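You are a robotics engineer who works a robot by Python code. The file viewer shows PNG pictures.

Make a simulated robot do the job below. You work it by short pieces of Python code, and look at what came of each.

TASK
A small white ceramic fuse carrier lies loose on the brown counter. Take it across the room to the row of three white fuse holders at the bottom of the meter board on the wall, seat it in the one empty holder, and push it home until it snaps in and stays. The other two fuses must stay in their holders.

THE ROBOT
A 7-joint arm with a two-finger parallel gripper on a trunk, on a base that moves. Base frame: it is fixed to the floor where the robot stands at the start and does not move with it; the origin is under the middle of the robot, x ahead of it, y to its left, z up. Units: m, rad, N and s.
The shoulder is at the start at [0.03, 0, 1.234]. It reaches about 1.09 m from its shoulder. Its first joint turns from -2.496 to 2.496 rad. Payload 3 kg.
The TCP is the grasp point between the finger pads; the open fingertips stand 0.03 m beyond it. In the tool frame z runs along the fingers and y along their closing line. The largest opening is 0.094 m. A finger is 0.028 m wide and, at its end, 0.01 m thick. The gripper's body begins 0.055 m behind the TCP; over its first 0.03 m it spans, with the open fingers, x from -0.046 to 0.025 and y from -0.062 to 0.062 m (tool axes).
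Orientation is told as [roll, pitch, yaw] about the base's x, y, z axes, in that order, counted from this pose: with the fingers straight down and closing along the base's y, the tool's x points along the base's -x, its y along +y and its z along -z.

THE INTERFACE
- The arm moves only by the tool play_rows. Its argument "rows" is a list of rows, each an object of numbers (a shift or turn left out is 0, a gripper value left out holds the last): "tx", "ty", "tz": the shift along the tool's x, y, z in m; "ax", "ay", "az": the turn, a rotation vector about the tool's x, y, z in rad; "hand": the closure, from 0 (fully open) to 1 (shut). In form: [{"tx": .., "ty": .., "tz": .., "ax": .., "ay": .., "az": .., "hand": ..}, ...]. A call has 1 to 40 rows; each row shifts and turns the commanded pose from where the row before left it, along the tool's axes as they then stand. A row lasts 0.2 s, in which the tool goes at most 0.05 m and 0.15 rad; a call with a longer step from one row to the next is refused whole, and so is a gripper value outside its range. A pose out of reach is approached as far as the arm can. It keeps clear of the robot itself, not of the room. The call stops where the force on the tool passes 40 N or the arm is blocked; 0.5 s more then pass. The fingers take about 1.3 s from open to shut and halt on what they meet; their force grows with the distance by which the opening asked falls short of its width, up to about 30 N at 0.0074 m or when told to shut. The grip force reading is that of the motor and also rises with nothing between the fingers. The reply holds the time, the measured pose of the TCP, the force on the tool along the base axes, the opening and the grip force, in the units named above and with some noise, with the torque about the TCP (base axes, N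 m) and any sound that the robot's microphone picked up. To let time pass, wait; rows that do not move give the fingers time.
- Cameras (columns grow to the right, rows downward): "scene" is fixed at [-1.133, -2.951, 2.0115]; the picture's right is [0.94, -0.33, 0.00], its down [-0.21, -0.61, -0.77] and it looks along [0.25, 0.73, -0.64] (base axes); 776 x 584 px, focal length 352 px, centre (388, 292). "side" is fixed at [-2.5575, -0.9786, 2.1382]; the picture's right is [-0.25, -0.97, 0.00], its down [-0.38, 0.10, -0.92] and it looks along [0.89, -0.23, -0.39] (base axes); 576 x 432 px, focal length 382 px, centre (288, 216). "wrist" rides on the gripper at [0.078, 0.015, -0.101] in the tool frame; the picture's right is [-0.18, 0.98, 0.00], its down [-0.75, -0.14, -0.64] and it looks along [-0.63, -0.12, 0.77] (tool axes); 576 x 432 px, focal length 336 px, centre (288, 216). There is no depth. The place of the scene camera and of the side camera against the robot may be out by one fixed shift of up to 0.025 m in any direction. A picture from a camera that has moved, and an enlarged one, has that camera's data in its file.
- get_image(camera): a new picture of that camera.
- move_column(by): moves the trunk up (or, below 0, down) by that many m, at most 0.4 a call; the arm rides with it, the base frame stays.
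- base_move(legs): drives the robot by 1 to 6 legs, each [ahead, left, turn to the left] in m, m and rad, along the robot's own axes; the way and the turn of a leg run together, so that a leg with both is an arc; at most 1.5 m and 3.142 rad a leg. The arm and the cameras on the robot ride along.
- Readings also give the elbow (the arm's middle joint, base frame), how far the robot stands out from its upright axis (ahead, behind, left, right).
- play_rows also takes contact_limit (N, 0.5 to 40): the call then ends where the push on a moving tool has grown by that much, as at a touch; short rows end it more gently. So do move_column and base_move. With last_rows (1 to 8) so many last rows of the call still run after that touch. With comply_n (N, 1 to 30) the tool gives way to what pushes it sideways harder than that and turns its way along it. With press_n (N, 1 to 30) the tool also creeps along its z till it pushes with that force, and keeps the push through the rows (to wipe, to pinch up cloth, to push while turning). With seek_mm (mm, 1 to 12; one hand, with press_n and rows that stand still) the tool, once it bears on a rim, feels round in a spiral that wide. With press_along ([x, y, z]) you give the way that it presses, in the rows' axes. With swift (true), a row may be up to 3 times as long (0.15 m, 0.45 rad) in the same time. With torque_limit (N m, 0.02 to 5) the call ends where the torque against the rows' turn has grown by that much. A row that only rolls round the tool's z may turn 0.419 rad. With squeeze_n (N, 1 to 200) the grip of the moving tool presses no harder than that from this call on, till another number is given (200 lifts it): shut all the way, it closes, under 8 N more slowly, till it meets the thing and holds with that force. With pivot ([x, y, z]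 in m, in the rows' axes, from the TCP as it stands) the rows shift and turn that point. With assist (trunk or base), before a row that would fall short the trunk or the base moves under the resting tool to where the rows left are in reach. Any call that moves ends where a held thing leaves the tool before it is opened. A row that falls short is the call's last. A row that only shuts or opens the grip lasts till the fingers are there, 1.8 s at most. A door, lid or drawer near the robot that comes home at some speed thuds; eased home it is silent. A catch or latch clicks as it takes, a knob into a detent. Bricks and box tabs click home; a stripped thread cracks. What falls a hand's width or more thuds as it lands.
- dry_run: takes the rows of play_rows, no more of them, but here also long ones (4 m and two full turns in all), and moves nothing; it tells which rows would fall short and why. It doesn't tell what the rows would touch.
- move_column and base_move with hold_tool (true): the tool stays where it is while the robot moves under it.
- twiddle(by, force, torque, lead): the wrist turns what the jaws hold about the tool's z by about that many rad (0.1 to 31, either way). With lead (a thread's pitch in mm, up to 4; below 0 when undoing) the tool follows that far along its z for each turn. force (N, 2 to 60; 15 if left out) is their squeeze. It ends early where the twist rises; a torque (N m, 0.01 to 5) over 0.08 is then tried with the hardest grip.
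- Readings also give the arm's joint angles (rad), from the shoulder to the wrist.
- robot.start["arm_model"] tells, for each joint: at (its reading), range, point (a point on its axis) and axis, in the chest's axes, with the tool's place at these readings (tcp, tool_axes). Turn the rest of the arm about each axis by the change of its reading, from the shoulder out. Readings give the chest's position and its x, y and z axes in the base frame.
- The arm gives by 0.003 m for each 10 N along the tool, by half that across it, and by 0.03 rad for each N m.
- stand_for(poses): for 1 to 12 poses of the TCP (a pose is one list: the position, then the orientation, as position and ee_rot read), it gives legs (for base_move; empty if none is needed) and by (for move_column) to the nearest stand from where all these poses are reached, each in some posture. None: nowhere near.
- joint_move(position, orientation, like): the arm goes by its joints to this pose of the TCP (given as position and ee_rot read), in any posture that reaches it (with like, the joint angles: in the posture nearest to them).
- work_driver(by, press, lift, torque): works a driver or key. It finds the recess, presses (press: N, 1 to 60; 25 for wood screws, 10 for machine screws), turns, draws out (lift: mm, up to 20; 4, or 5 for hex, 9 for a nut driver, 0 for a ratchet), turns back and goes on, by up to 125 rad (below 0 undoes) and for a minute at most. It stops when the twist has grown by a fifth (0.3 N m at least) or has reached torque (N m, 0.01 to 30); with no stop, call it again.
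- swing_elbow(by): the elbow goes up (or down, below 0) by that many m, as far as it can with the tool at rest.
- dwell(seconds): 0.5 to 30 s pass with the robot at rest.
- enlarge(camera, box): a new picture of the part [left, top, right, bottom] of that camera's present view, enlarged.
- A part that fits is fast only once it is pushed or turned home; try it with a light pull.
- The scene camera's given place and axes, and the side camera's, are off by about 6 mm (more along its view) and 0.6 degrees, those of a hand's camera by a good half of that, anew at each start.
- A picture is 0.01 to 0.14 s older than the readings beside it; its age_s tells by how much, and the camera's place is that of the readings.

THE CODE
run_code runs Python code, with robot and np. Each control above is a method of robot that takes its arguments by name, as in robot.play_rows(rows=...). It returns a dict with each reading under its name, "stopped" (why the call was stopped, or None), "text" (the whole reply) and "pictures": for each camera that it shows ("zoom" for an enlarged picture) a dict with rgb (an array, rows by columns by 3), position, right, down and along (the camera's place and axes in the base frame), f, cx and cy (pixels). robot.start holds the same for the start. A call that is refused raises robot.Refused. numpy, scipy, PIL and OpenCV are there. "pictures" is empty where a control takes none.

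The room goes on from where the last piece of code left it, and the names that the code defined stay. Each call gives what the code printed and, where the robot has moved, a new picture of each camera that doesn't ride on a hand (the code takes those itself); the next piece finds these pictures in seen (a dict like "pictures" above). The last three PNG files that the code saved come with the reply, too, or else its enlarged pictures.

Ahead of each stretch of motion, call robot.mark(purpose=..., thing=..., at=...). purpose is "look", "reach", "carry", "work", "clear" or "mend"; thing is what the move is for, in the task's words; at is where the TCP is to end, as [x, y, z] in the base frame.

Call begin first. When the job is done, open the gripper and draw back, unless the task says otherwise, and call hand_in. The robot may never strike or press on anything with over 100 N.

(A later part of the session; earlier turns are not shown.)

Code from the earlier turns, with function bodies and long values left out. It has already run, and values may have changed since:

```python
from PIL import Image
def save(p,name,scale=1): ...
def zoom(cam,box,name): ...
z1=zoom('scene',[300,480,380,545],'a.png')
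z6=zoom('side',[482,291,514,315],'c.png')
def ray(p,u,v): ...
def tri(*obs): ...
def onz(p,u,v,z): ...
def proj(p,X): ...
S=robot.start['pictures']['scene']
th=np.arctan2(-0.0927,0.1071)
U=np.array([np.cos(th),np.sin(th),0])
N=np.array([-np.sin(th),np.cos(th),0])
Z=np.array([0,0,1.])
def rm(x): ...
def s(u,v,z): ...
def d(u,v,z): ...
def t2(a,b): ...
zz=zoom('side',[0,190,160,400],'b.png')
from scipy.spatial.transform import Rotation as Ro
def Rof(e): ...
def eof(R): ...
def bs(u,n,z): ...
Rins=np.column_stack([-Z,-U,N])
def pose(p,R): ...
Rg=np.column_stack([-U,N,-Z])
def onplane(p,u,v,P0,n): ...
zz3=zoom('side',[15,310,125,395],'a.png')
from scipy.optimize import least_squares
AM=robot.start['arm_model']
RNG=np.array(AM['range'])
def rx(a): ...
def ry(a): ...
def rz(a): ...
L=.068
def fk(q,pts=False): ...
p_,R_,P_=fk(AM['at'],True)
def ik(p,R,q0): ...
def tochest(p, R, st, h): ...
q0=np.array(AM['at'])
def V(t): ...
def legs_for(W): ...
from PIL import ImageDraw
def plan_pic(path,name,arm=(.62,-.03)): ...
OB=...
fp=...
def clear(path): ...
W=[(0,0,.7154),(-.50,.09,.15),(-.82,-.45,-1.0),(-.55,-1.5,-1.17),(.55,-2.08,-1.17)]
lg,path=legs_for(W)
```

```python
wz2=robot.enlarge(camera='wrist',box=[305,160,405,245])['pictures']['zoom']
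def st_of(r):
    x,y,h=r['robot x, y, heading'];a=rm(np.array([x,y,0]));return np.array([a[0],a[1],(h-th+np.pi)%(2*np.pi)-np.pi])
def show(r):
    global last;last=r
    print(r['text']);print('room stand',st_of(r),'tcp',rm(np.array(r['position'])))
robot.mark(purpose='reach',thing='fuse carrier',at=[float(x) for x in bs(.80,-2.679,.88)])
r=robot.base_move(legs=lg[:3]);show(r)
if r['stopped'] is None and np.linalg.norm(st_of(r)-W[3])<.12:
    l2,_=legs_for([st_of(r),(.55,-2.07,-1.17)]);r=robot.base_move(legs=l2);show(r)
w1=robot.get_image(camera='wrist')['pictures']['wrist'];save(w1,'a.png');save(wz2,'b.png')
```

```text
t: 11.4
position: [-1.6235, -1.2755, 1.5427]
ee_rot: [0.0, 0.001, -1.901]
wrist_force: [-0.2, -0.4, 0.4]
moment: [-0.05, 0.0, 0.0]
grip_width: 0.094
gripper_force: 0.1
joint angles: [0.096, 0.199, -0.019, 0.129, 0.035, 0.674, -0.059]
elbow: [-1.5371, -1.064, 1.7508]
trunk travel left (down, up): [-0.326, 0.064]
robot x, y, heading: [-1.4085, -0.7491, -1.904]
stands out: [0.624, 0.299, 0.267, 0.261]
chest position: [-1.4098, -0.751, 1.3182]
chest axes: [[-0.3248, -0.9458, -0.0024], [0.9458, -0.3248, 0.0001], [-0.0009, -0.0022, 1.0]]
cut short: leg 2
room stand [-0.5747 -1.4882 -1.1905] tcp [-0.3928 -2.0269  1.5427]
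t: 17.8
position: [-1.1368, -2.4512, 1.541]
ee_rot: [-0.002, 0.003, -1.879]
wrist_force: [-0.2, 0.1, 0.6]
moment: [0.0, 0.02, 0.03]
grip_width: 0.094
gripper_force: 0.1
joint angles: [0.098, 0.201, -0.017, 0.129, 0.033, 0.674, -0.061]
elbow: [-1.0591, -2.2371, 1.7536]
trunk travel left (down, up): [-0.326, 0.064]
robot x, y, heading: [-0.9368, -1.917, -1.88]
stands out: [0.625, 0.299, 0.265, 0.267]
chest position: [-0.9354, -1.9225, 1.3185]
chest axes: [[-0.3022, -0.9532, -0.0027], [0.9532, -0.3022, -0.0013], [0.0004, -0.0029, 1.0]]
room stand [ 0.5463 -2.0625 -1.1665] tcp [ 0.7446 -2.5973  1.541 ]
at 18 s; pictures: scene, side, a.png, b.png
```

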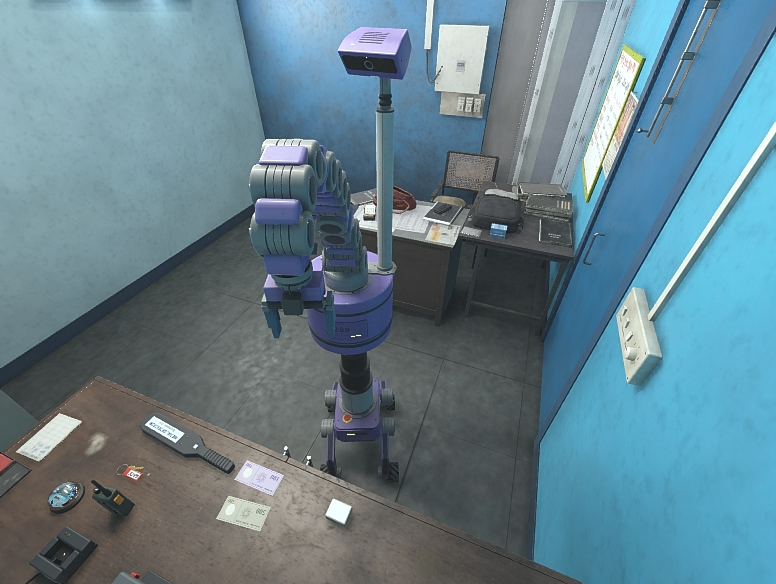

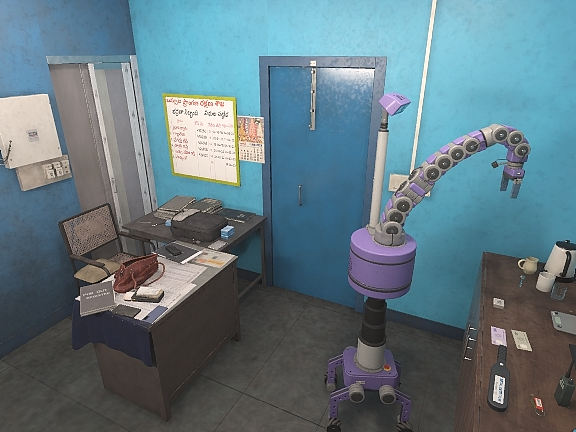

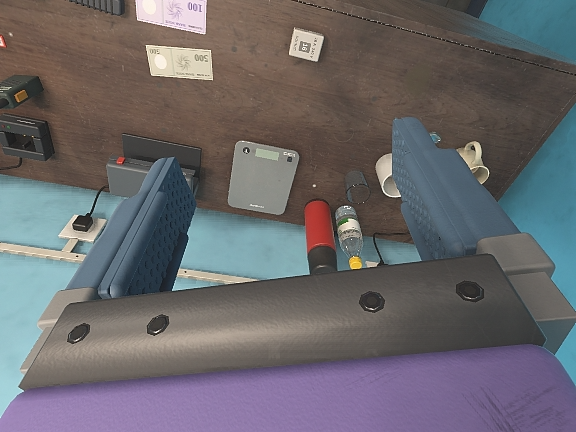

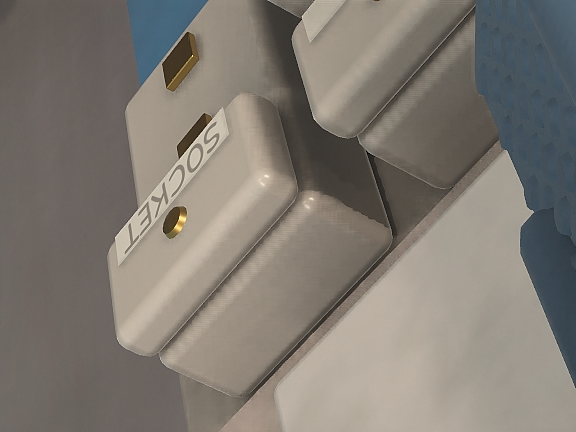

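```python
zzb=zoom('side',[0,190,160,400],'b.png')
Image.fromarray(np.hstack([zz['rgb'],zzb['rgb']]).astype(np.uint8)).save('b.png')
wz3=zoom('wrist',[270,16,346,73],'a.png')
z7=zoom('side',[14,150,80,196],'c.png')
```

```text
{'position': array([-2.5575, -0.9786,  2.1382]), 'right': array([-0.2521, -0.9677,  0.    ]), 'down': array([-0.3794,  0.0988, -0.9199]), 'along': array([ 0.8902, -0.2319, -0.3921]), 'f': 785.9, 'cx': 592.5, 'cy': 53.5, 'age_s': 0.033} (432, 576, 3)
{'position': array([-1.1005, -2.3815,  1.6426]), 'right': array([ 0.8814, -0.4723, -0.0013]), 'down': array([-0.362 , -0.6772,  0.6406]), 'along': array([-0.3033, -0.5642, -0.7679]), 'f': 2543.1, 'cx': 136.4, 'cy': 1515.8, 'age_s': 0.021} (432, 576, 3)
{'position': array([-2.5575, -0.9786,  2.1382]), 'right': array([-0.2521, -0.9677,  0.    ]), 'down': array([-0.3794,  0.0988, -0.9199]), 'along': array([ 0.8902, -0.2319, -0.3921]), 'f': 3334.2, 'cx': 2391.3, 'cy': 591.3, 'age_s': 0.033} (432, 576, 3)
at 18 s; pictures: b.png, a.png, c.png
```

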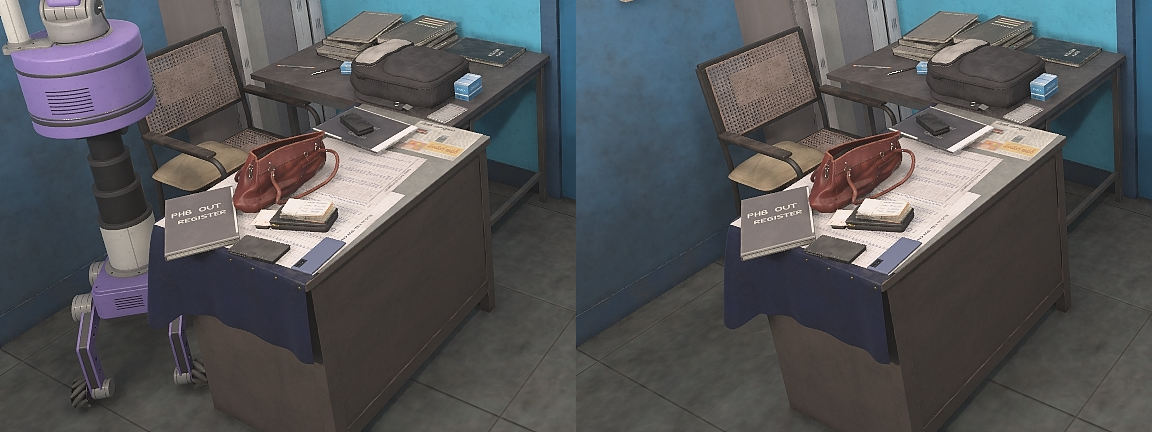

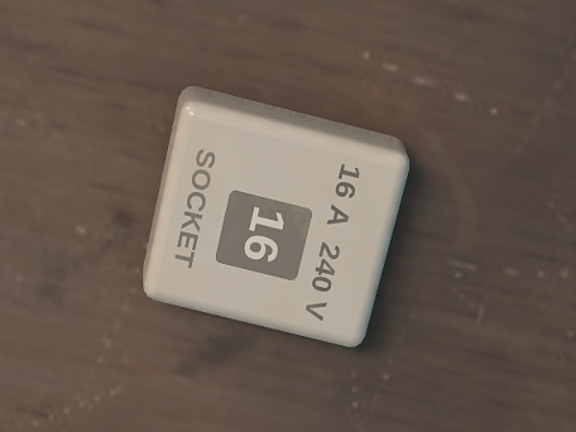

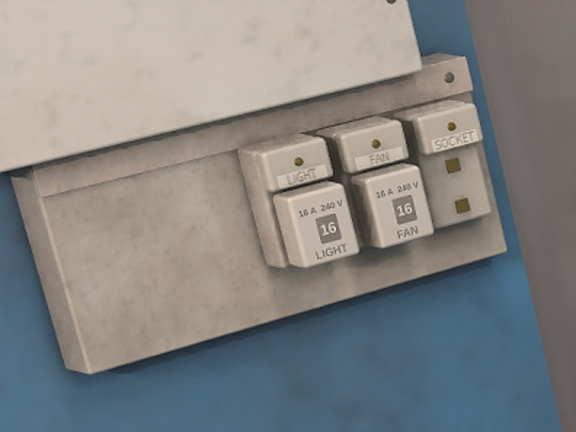

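```python
x,e=tri((wz3,264,235),(z6,311,202));print(rm(x),e)
c=[rm(onz(wz3,*uv,.868)) for uv in[(231,189),(314,208),(297,282),(214,263)]];print(np.array(c),np.mean(c,0))
c=[rm(onz(wz3,*uv,.864)) for uv in[(181,99),(411,153),(361,349),(141,297)]];print(np.array(c),np.mean(c,0))
print(np.degrees(np.arctan2(*(c[2]-c[3])[1::-1])),np.degrees(np.arctan2(*(c[1]-c[2])[1::-1])))
def cur():return np.array(last['position']),Rof(last['ee_rot'])
def rows_through(poses,p0=None,Rs=None,hands=None):
    if p0 is None:p0,Rs=cur()
    rows=[]
    for i,(p,R) in enumerate(poses):
        t=Rs.T@(p-p0);a=Ro.from_matrix(Rs.T@R).as_rotvec()
        row=dict(zip(['tx','ty','tz','ax','ay','az'],map(float,np.r_[t,a])))
        if hands is not None:row['hand']=float(hands[i] if np.ndim(hands) else hands)
        rows.append(row);p0,Rs=p,R
    return rows
def line(p0,Ra,p1,Rb,step=.035,astep=.11,nmin=1):
    rv=Ro.from_matrix(Ra.T@Rb).as_rotvec();n=max(nmin,int(np.ceil(np.linalg.norm(p1-p0)/step)),int(np.ceil(np.linalg.norm(rv)/astep)))
    return [(p0+(p1-p0)*k/n,Ra@Ro.from_rotvec(rv*k/n).as_matrix()) for k in range(1,n+1)]
rows=rows_through(line(*cur(),bs(.80,-2.679,.97+.18),Rg))
print(robot.dry_run(rows=rows)['text'])
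```

```text
[ 0.7995 -2.6863  0.8721] [0.0019, 0.0019]
[[ 0.7882 -2.6798  0.868 ]
 [ 0.8118 -2.6794  0.868 ]
 [ 0.8121 -2.6989  0.868 ]
 [ 0.7881 -2.6992  0.868 ]] [ 0.8    -2.6893  0.868 ]
[[ 0.7698 -2.6621  0.864 ]
 [ 0.8347 -2.661   0.864 ]
 [ 0.8352 -2.713   0.864 ]
 [ 0.7703 -2.7134  0.864 ]] [ 0.8025 -2.6874  0.864 ]
0.3123410318860472 90.60274127739937
every row is in reach
at 18 s; pictures: scene, side
```

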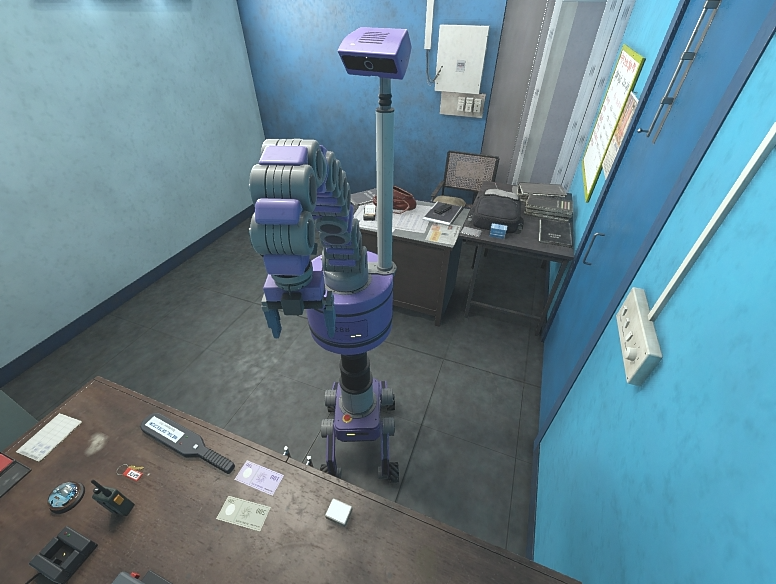

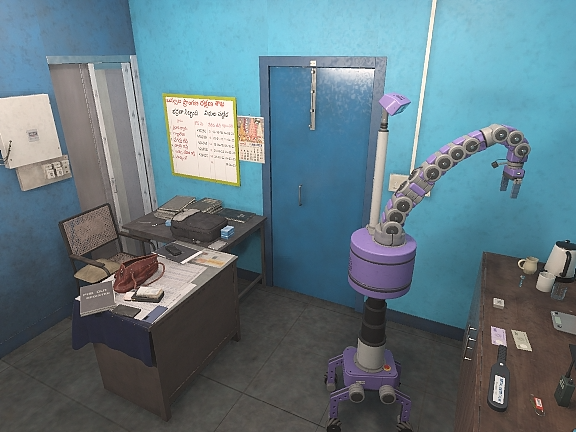

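```python
Rg=rz(np.radians(.5))@np.column_stack([-U,N,-Z])
robot.mark(purpose='reach',thing='fuse carrier',at=[float(x) for x in bs(.802,-2.686,.88)])
r=robot.move_column(by=-.18);last=r
r=robot.play_rows(rows=rows_through(line(*cur(),bs(.802,-2.686,.955),Rg),hands=.15));show(r)
w2=robot.get_image(camera='wrist')['pictures']['wrist'];save(w2,'a.png',2)
z8=zoom('side',[465,255,545,315],'b.png')
```

```text
t: 24.4
position: [-1.1505, -2.5549, 0.9565]
ee_rot: [-0.001, 0.0, -0.702]
wrist_force: [1.0, 0.4, -0.4]
moment: [-0.01, 0.02, 0.02]
grip_width: 0.0799
gripper_force: 0.0
joint angles: [-0.089, 0.377, 0.084, 0.236, -0.084, 0.354, -1.201]
elbow: [-1.0897, -2.3779, 1.332]
joints allow a turn about the tool's z of: [4.189, -1.745]
trunk travel left (down, up): [-0.146, 0.244]
robot x, y, heading: [-0.9368, -1.9168, -1.88]
stands out: [0.728, 0.299, 0.265, 0.267]
chest position: [-0.937, -1.9217, 1.1395]
chest axes: [[-0.3022, -0.9532, -0.003], [0.9532, -0.3022, -0.0005], [-0.0004, -0.003, 1.0]]
room stand [ 0.5461 -2.0624 -1.1665] tcp [ 0.8021 -2.6847  0.9565]
{'position': array([-2.5575, -0.9786,  2.1382]), 'right': array([-0.2521, -0.9677,  0.    ]), 'down': array([-0.3794,  0.0988, -0.9199]), 'along': array([ 0.8902, -0.2319, -0.3921]), 'f': 2750.7, 'cx': -1274.4, 'cy': -280.8, 'age_s': 0.022} (432, 576, 3)
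at 24 s; pictures: scene, side, a.png, b.png
```

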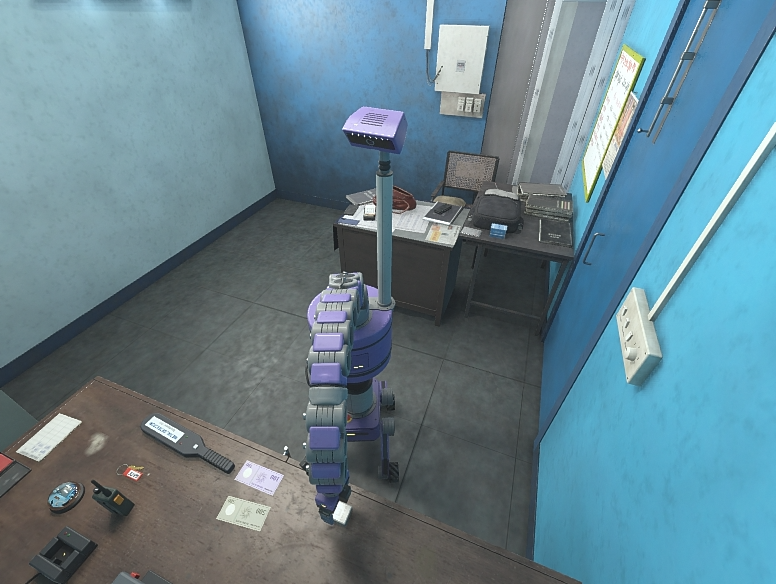

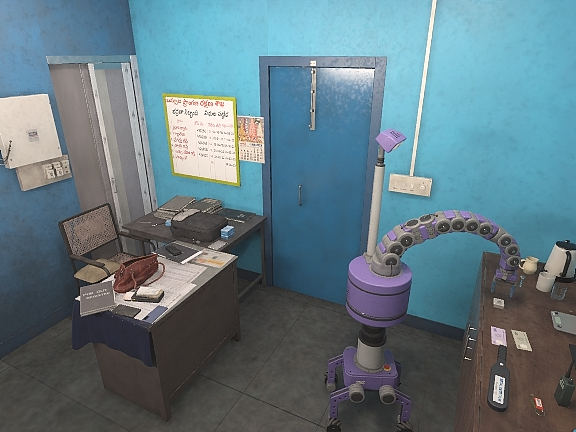

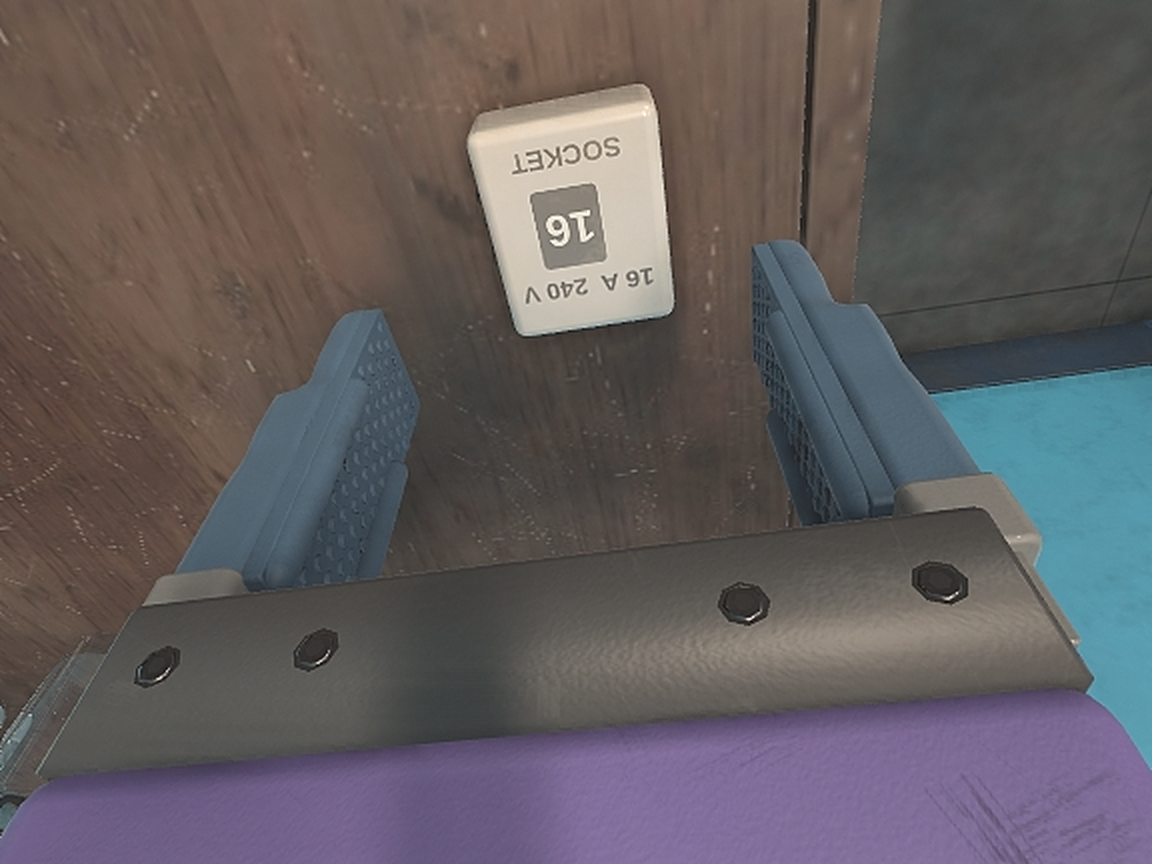

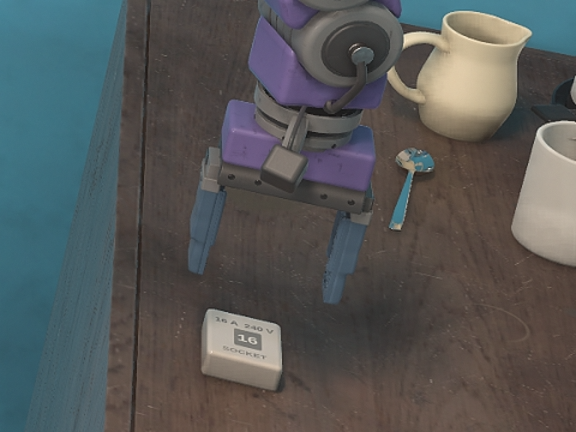

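```python
wz4=zoom('wrist',[190,30,390,180],'a.png')
x,e=tri((w2,569/2,228/2),(wz3,264,235),(z6,311,202));print(rm(x),e)
x,e=tri((w2,569/2,228/2),(wz3,264,235));print(rm(x),e)
for z in(.862,.868,.874):
    c=np.array([rm(onz(w2,u/2,v/2,z)) for u,v in[(596,182),(607,261),(544,271),(529,192)]]);print(z,c.mean(0),np.linalg.norm(c-np.roll(c,1,0),axis=1))
p,R=cur()
for sy in(-1,1):
    for sx in (1,-1):
        X=p+R@[.014*sx,sy*.04,.03];print(sx,sy,proj(w2,X)*2,proj(z8,X))
def boxpts(c,R,h):
    return [np.array(c)+R@(np.array([a,b,cc])*h) for a in(-1,1) for b in(-1,1) for cc in(-1,1)]
import cv2
def rbox(c,R,h,rad):
    ds=np.array([[np.cos(a)*np.cos(b),np.sin(a)*np.cos(b),np.sin(b)] for a in np.linspace(0,2*np.pi,24,endpoint=False) for b in np.linspace(-np.pi/2,np.pi/2,13)])
    return np.vstack([k+ds*rad for k in boxpts(c,R,np.array(h)-rad)])
def projn(p,X):
    dd=X-p['position'];z=dd@p['along'];return np.c_[p['cx']+p['f']*(dd@p['right'])/z,p['cy']+p['f']*(dd@p['down'])/z]
def overlay(p,boxes,name,sc=2,pts=()):
    im=Image.fromarray(p['rgb'].astype(np.uint8));im=im.resize((im.width*sc,im.height*sc),Image.LANCZOS);dr=ImageDraw.Draw(im)
    for b in boxes:
        h=cv2.convexHull((projn(p,rbox(*b))*sc).astype(np.float32))[:,0];dr.polygon([tuple(k) for k in h],outline='red')
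    for X in pts:
        u,v=proj(p,X)*sc;dr.ellipse([u-3,v-3,u+3,v+3],outline='lime')
    im.save(name)
overlay(wz4,[(bs(.802,-2.686,.856),Rg,(.032,.026,.014),.004)],'a.png')
```

```text
{'position': array([-1.1992, -2.4937,  1.0586]), 'right': array([ 0.7753,  0.6317, -0.0014]), 'down': array([ 0.4856, -0.5946,  0.6408]), 'along': array([ 0.404 , -0.4975, -0.7676]), 'f': 966.4, 'cx': 282.2, 'cy': 535.7, 'age_s': 0.043} (432, 576, 3)
[ 0.8008 -2.6863  0.8721] [0.0017, 0.0023, 0.002]
[ 0.7985 -2.6856  0.8826] [0.0003, 0.0003]
0.862 [ 0.8069 -2.687   0.862 ] [0.0199 0.025  0.0202 0.0255]
0.868 [ 0.8044 -2.6865  0.868 ] [0.0192 0.0242 0.0196 0.0247]
0.874 [ 0.8019 -2.686   0.874 ] [0.0186 0.0235 0.019  0.0239]
1 -1 [381.8674 297.564 ] [324.5572 300.8547]
-1 -1 [423.5605 397.8531] [322.7223 281.3536]
1 1 [751.0962 233.4493] [205.6743 274.3287]
-1 1 [753.4857 347.0984] [205.169 255.411]
at 24 s; pictures: a.png
```

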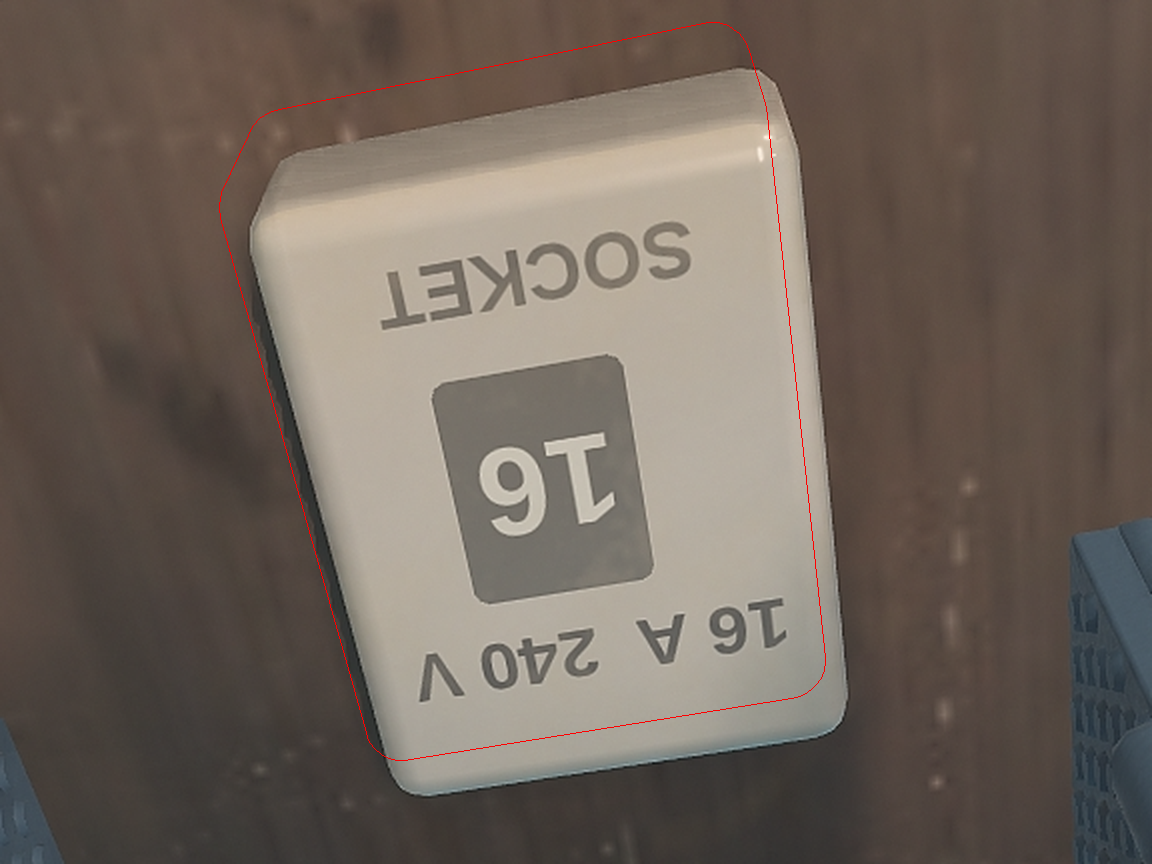

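```python
from scipy.spatial import ConvexHull
def sd(p,box,pts,off=(0,0)):
    uv=projn(p,rbox(*box))+np.array(off)*p['f'];E=ConvexHull(uv).equations
    return (np.array(pts)@E[:,:2].T+E[:,2]).max(1)
sil=[(wz4,np.array([(300,150),(500,112),(735,69),(798,160),(820,400),(846,680),(430,796),(620,767),(820,737),(252,250),(318,510),(388,765),(264,190),(789,115),(399,787),(840,725)])/2,.006),
(wz3,[(195,86),(300,112),(395,136),(409,165),(388,250),(366,335),(350,347),(250,323),(155,300),(143,285),(160,190),(179,100)],.006),
(z1,[(335,165),(415,199),(492,233),(501,265),(470,342),(438,416),(425,422),(345,386),(266,350),(255,317),(289,242),(323,170)],.015),
(z6,[(232,134),(300,149),(375,167),(386,190),(388,260),(381,305),(365,318),(290,299),(218,281),(208,265),(210,180),(216,145)],.015)]
def bx(x):return (bs(*x[:3]),rz(x[3])@np.column_stack([-U,N,-Z]),x[4:7]/2,x[7])
def f(x):
    return np.concatenate([np.r_[sd(p,bx(x),P,x[8+2*i:10+2*i]),x[8+2*i:10+2*i]/sg] for i,(p,P,sg) in enumerate(sil)])
res=least_squares(f,np.r_[.805,-2.685,.858,0,.064,.052,.028,.004,np.zeros(8)],x_scale=.001);print(res.x,np.std(res.fun))
print(np.sqrt(np.diag(np.linalg.inv(res.jac.T@res.jac))))
wf=zoom('wrist',[150,105,430,225],'b.png')
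overlay(wf,[(p+R@[0,sy*.045,.02],R,(.014,.005,.01),.0005) for sy in(-1,1)],'b.png')
```

```text
[ 0.8041 -2.6828  0.8609  0.0039  0.0644  0.0518  0.0243  0.0043 -0.0045
  0.0059 -0.0038  0.0043  0.0019 -0.0075 -0.0002  0.0007] 0.8388203896305428
[0.0007 0.0008 0.0011 0.0023 0.0003 0.0002 0.0005 0.0004 0.0039 0.0053
 0.0011 0.0013 0.0007 0.0008 0.0004 0.0006]
{'position': array([-1.1992, -2.4937,  1.0586]), 'right': array([ 0.7753,  0.6317, -0.0014]), 'down': array([ 0.4856, -0.5946,  0.6408]), 'along': array([ 0.404 , -0.4975, -0.7676]), 'f': 690.3, 'cx': 283.9, 'cy': 320.9, 'age_s': 0.043} (432, 576, 3)
at 24 s; pictures: b.png
```

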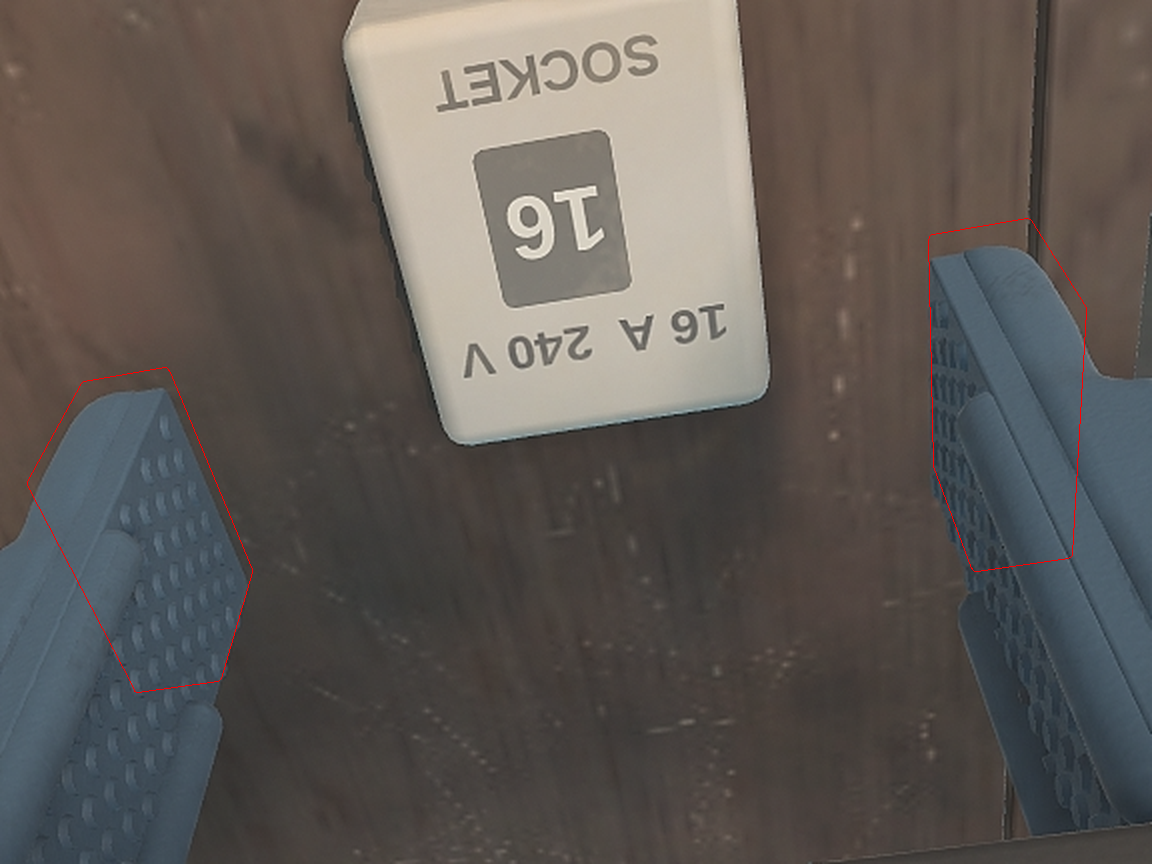

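```python
Rg=rz(.005)@np.column_stack([-U,N,-Z]);pg=bs(.8035,-2.6835,.885)
robot.mark(purpose='reach',thing='fuse carrier',at=[float(x) for x in pg])
r=robot.play_rows(rows=rows_through(line(*cur(),pg,Rg,step=.016),hands=.2));show(r)
w3=robot.get_image(camera='wrist')['pictures']['wrist'];overlay(w3,[bx(res.x)],'a.png')
z9=zoom('side',[475,275,527,314],'b.png')
```

```text
t: 26.4
position: [-1.1477, -2.5549, 0.8843]
ee_rot: [0.002, -0.002, -0.707]
wrist_force: [1.1, -0.4, -0.8]
moment: [0.03, 0.02, 0.0]
grip_width: 0.0748
gripper_force: 0.0
joint angles: [-0.093, 0.422, 0.087, 0.23, -0.061, 0.316, -1.208]
elbow: [-1.0922, -2.3921, 1.2767]
joints allow a turn about the tool's z of: [4.363, -2.094]
trunk travel left (down, up): [-0.146, 0.244]
robot x, y, heading: [-0.9368, -1.9168, -1.88]
stands out: [0.725, 0.299, 0.265, 0.267]
chest position: [-0.937, -1.9219, 1.1395]
chest axes: [[-0.3023, -0.9532, -0.0032], [0.9532, -0.3023, -0.0005], [-0.0005, -0.0032, 1.0]]
room stand [ 0.5461 -2.0624 -1.1665] tcp [ 0.8043 -2.6829  0.8843]
{'position': array([-2.5575, -0.9786,  2.1382]), 'right': array([-0.2521, -0.9677,  0.    ]), 'down': array([-0.3794,  0.0988, -0.9199]), 'along': array([ 0.8902, -0.2319, -0.3921]), 'f': 4231.8, 'cx': -2071.4, 'cy': -653.5, 'age_s': 0.031} (432, 576, 3)
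at 26 s; pictures: scene, side, a.png, b.png
```

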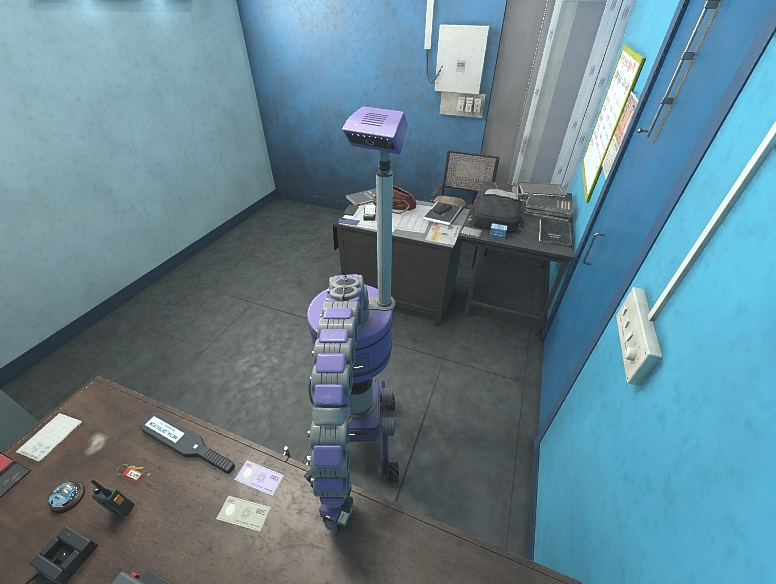

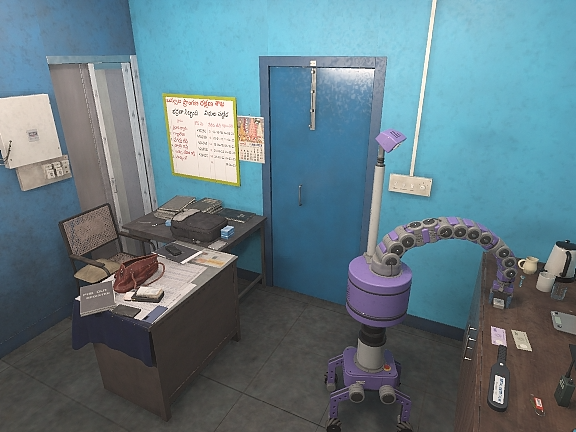

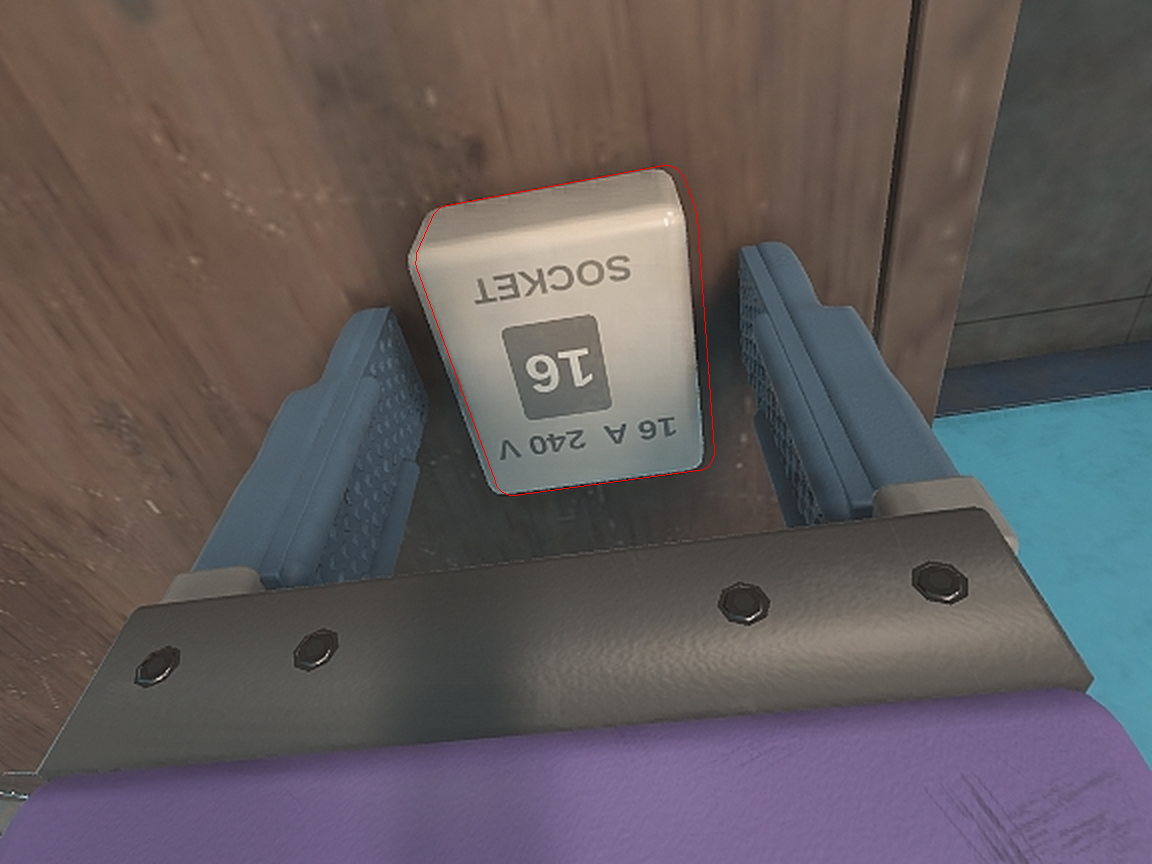

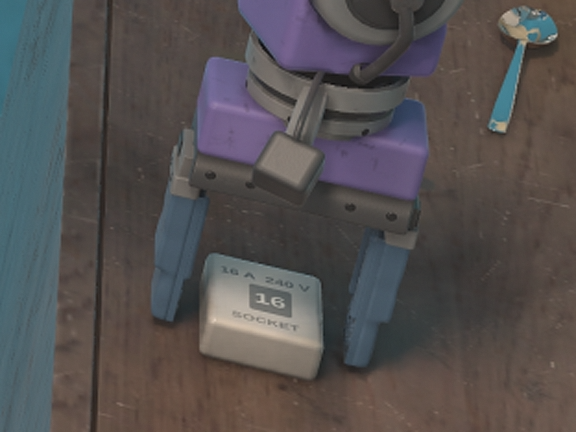

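```python
r=robot.play_rows(rows=[{'hand':1.0}]);show(r)
w4=robot.get_image(camera='wrist')['pictures']['wrist'];save(w4,'a.png',2);pg4=cur()
zc=zoom('side',[40,220,160,340],'b.png')
STF=np.array([-.04,.03,.15])
def carry_pose(st,pt):
    Rr=rz(st[2]-STF[2]);return bs(st[0],st[1],0)+Rr@(pt-bs(STF[0],STF[1],0)),Rr@Rins
pc,Rc=carry_pose(st_of(last),bs(.546,.22,1.28))
p,R=cur()
ps=[(p+Z*.012,R),(p+Z*.035,R)]+line(p+Z*.035,R,pc,Rc,astep=.12)
print(rm(pc),len(ps),robot.dry_run(rows=rows_through(ps+[(pc+Rc[:,2]*.19,Rc)]))['text'])
q=np.array(last['joint angles'])
for a,b in ps+[(pc+Rc[:,2]*.19,Rc)]:
    q,e=ik(*tochest(a,b,st_of(last),1.1395),q);print(q,round(e,4))
```

```text
t: 27.6
position: [-1.1473, -2.5547, 0.8838]
ee_rot: [-0.001, 0.002, -0.709]
wrist_force: [0.2, -0.3, 0.3]
mean force: [-0.16, 0.06, 0.41]
moment: [0.03, -0.04, 0.01]
grip_width: 0.0512
gripper_force: 29.7
joint angles: [-0.093, 0.421, 0.086, 0.232, -0.063, 0.314, -1.206]
elbow: [-1.092, -2.3928, 1.2794]
joints allow a turn about the tool's z of: [4.363, -2.094]
trunk travel left (down, up): [-0.146, 0.244]
robot x, y, heading: [-0.9368, -1.9168, -1.88]
stands out: [0.725, 0.299, 0.265, 0.267]
chest position: [-0.937, -1.9217, 1.1395]
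chest axes: [[-0.3023, -0.9532, -0.003], [0.9532, -0.3023, -0.0005], [-0.0004, -0.003, 1.0]]
room stand [ 0.5461 -2.0624 -1.1665] tcp [ 0.8044 -2.6825  0.8838]
{'position': array([-2.5575, -0.9786,  2.1382]), 'right': array([-0.2521, -0.9677,  0.    ]), 'down': array([-0.3794,  0.0988, -0.9199]), 'along': array([ 0.8902, -0.2319, -0.3921]), 'f': 1375.3, 'cx': 964.8, 'cy': -14.4, 'age_s': 0.034} (432, 576, 3)
[ 0.8774 -2.5818  1.28  ] 16 every row is in reach
[ 0.0284  0.4208 -0.0152  0.2258  0.0084  0.3253 -1.1752] 0.0
[ 0.026   0.4061 -0.0133  0.2284  0.0082  0.3365 -1.1763] 0.0
[ 0.0603  0.3798 -0.0134  0.2506  0.1431  0.326  -1.2996] 0.0
[ 0.028   0.3573  0.0428  0.268   0.2177  0.3238 -1.424 ] 0.0
[-0.0315  0.3379  0.1243  0.2783  0.2451  0.3299 -1.5296] 0.0
[-0.0449  0.3212  0.1678  0.2864  0.3051  0.3404 -1.625 ] 0.0
[-0.0406  0.307   0.1959  0.2935  0.3769  0.3539 -1.7119] 0.0
[-0.0301  0.2953  0.2173  0.2995  0.4513  0.37   -1.7896] 0.0
[-0.0177  0.2857  0.235   0.3048  0.5255  0.388  -1.8584] 0.0
[-0.0056  0.278   0.2504  0.3096  0.5982  0.4073 -1.9189] 0.0
[ 0.0043  0.2717  0.2648  0.3142  0.6691  0.4273 -1.9717] 0.0
[ 0.0109  0.2667  0.2787  0.3187  0.7379  0.4475 -2.0179] 0.0
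[ 0.0133  0.2626  0.2926  0.3233  0.8049  0.4675 -2.0584] 0.0
[ 0.0109  0.2593  0.3067  0.3282  0.8705  0.487  -2.0942] 0.0
[ 0.0033  0.2563  0.3211  0.3332  0.9351  0.5059 -2.1262] 0.0
[-0.0099  0.2537  0.3359  0.3385  0.9993  0.524  -2.1551] 0.0
[-0.3605  0.2643  0.3222  0.3309  1.2292  0.4317 -2.1835] 0.0
at 28 s; pictures: scene, side, a.png, b.png
```

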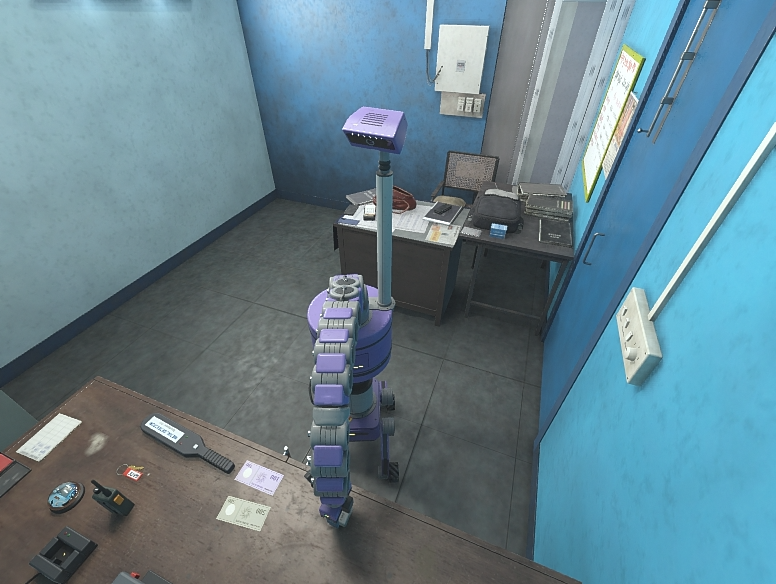

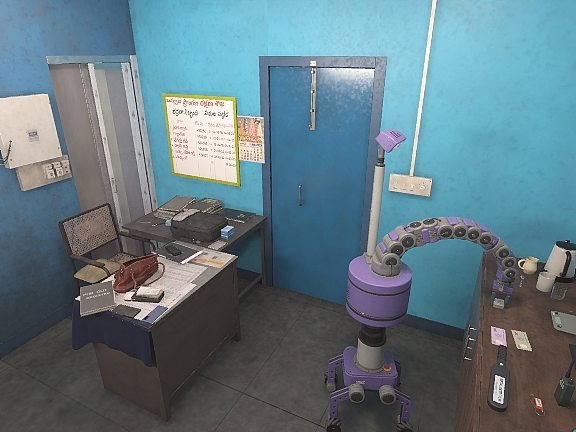

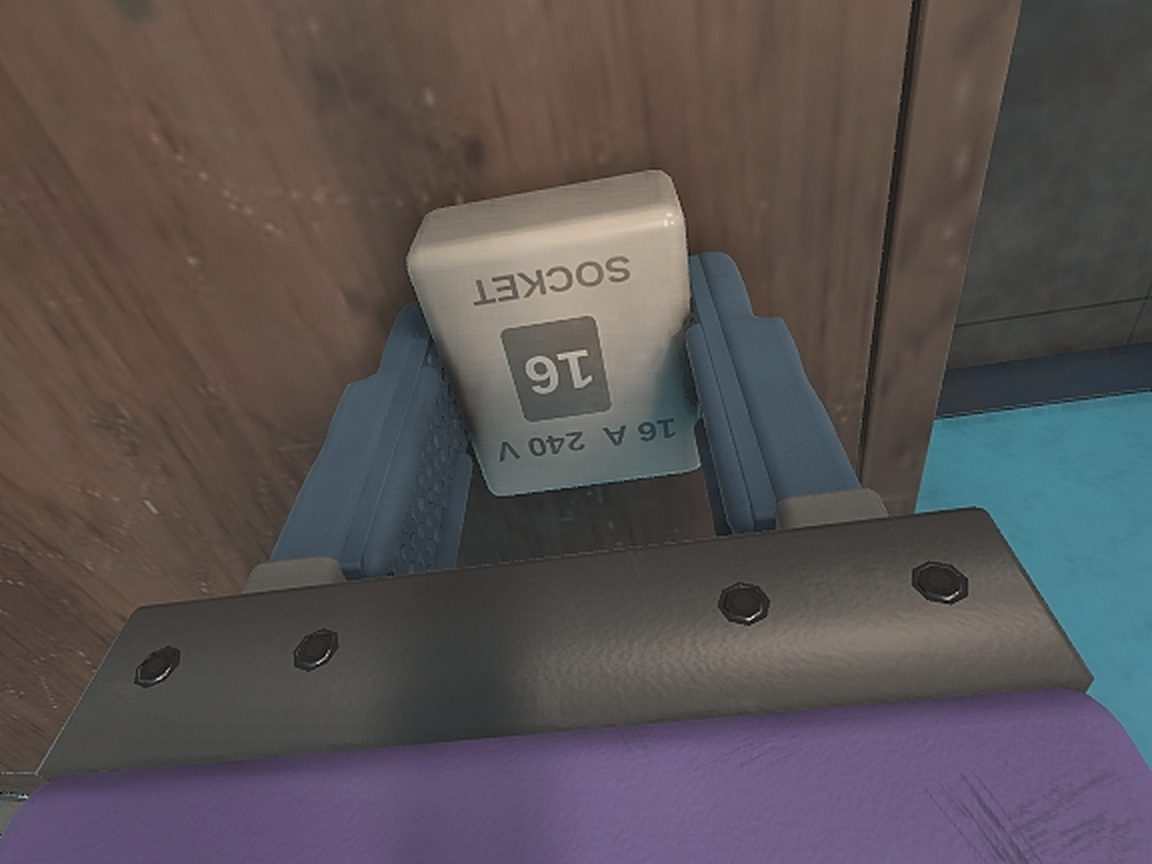

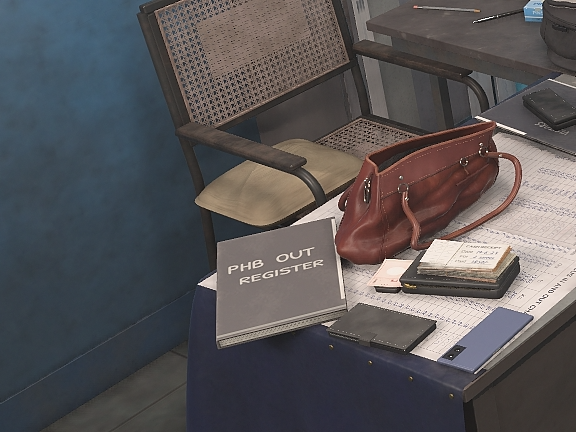

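```python
STF=np.array([-.06,.03,.15])
pc,Rc=carry_pose(st_of(last),bs(.546,.22,1.28))
p,R=cur()
ps=[(p+Z*.012,R),(p+Z*.035,R)]+line(p+Z*.035,R,pc,Rc,astep=.115)
robot.mark(purpose='carry',thing='fuse carrier',at=[float(x) for x in pc])
r=robot.play_rows(rows=rows_through(ps));show(r)
w5=robot.get_image(camera='wrist')['pictures']['wrist'];save(w5,'a.png',2)
u,v=proj(S,cur()[0]);za=zoom('scene',[int(u-50),int(v-40),int(u+50),int(v+35)],'b.png')
W2=[st_of(last),(-.55,-1.52,-1.17),(-.85,-.45,-1.0),(-.55,.07,0.0),STF]
lg,path=legs_for(W2);print(np.array(lg));plan_pic(path,'c.png',arm=(.63,.14));print(clear(path))
```

```text
t: 29.2
position: [-1.125, -2.5535, 1.0018]
ee_rot: [0.035, -0.36, -0.664]
wrist_force: [0.2, 0.8, -0.3]
moment: [-0.02, 0.01, -0.01]
grip_width: 0.0068
gripper_force: 0.1
joint angles: [-0.134, 0.332, 0.223, 0.269, 0.148, 0.34, -1.545]
elbow: [-1.1349, -2.333, 1.3628]
joints allow a turn about the tool's z of: [4.538, -1.396]
trunk travel left (down, up): [-0.147, 0.243]
robot x, y, heading: [-0.9368, -1.9167, -1.88]
stands out: [0.71, 0.299, 0.265, 0.267]
chest position: [-0.9374, -1.9215, 1.1395]
chest axes: [[-0.3022, -0.9532, -0.0031], [0.9532, -0.3022, -0.0001], [-0.0008, -0.003, 1.0]]
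stopped in row 6: the held thing left the tool; the commanded pose is now the measured one
room stand [ 0.5461 -2.0623 -1.1665] tcp [ 0.8205 -2.667   1.0018]
{'position': array([-1.133 , -2.951 ,  2.0115]), 'right': array([ 0.9448, -0.3277,  0.    ]), 'down': array([-0.2099, -0.6052, -0.7679]), 'along': array([ 0.2516,  0.7255, -0.6406]), 'f': 2731.8, 'cx': 752.7, 'cy': -1240.6, 'age_s': 0.044} (584, 776, 3)
[[-0.9283 -0.796  -0.0035]
 [-1.0876  0.2346  0.17  ]
 [ 0.0146  0.6259  1.    ]
 [ 0.4861 -0.0767  0.15  ]]
{'desk': array([0.25, 0.19, 0.16, 0.14]), 'book': array([0.49, 0.19, 0.06, 0.08]), 'chair': array([1.19, 0.89, 0.55, 0.06]), 'counter': array([0.11, 0.73, 1.8 , 2.29]), 'wall': array([1.66, 0.57, 0.19, 0.19])}
at 29 s; pictures: scene, side, a.png, b.png, c.png
```

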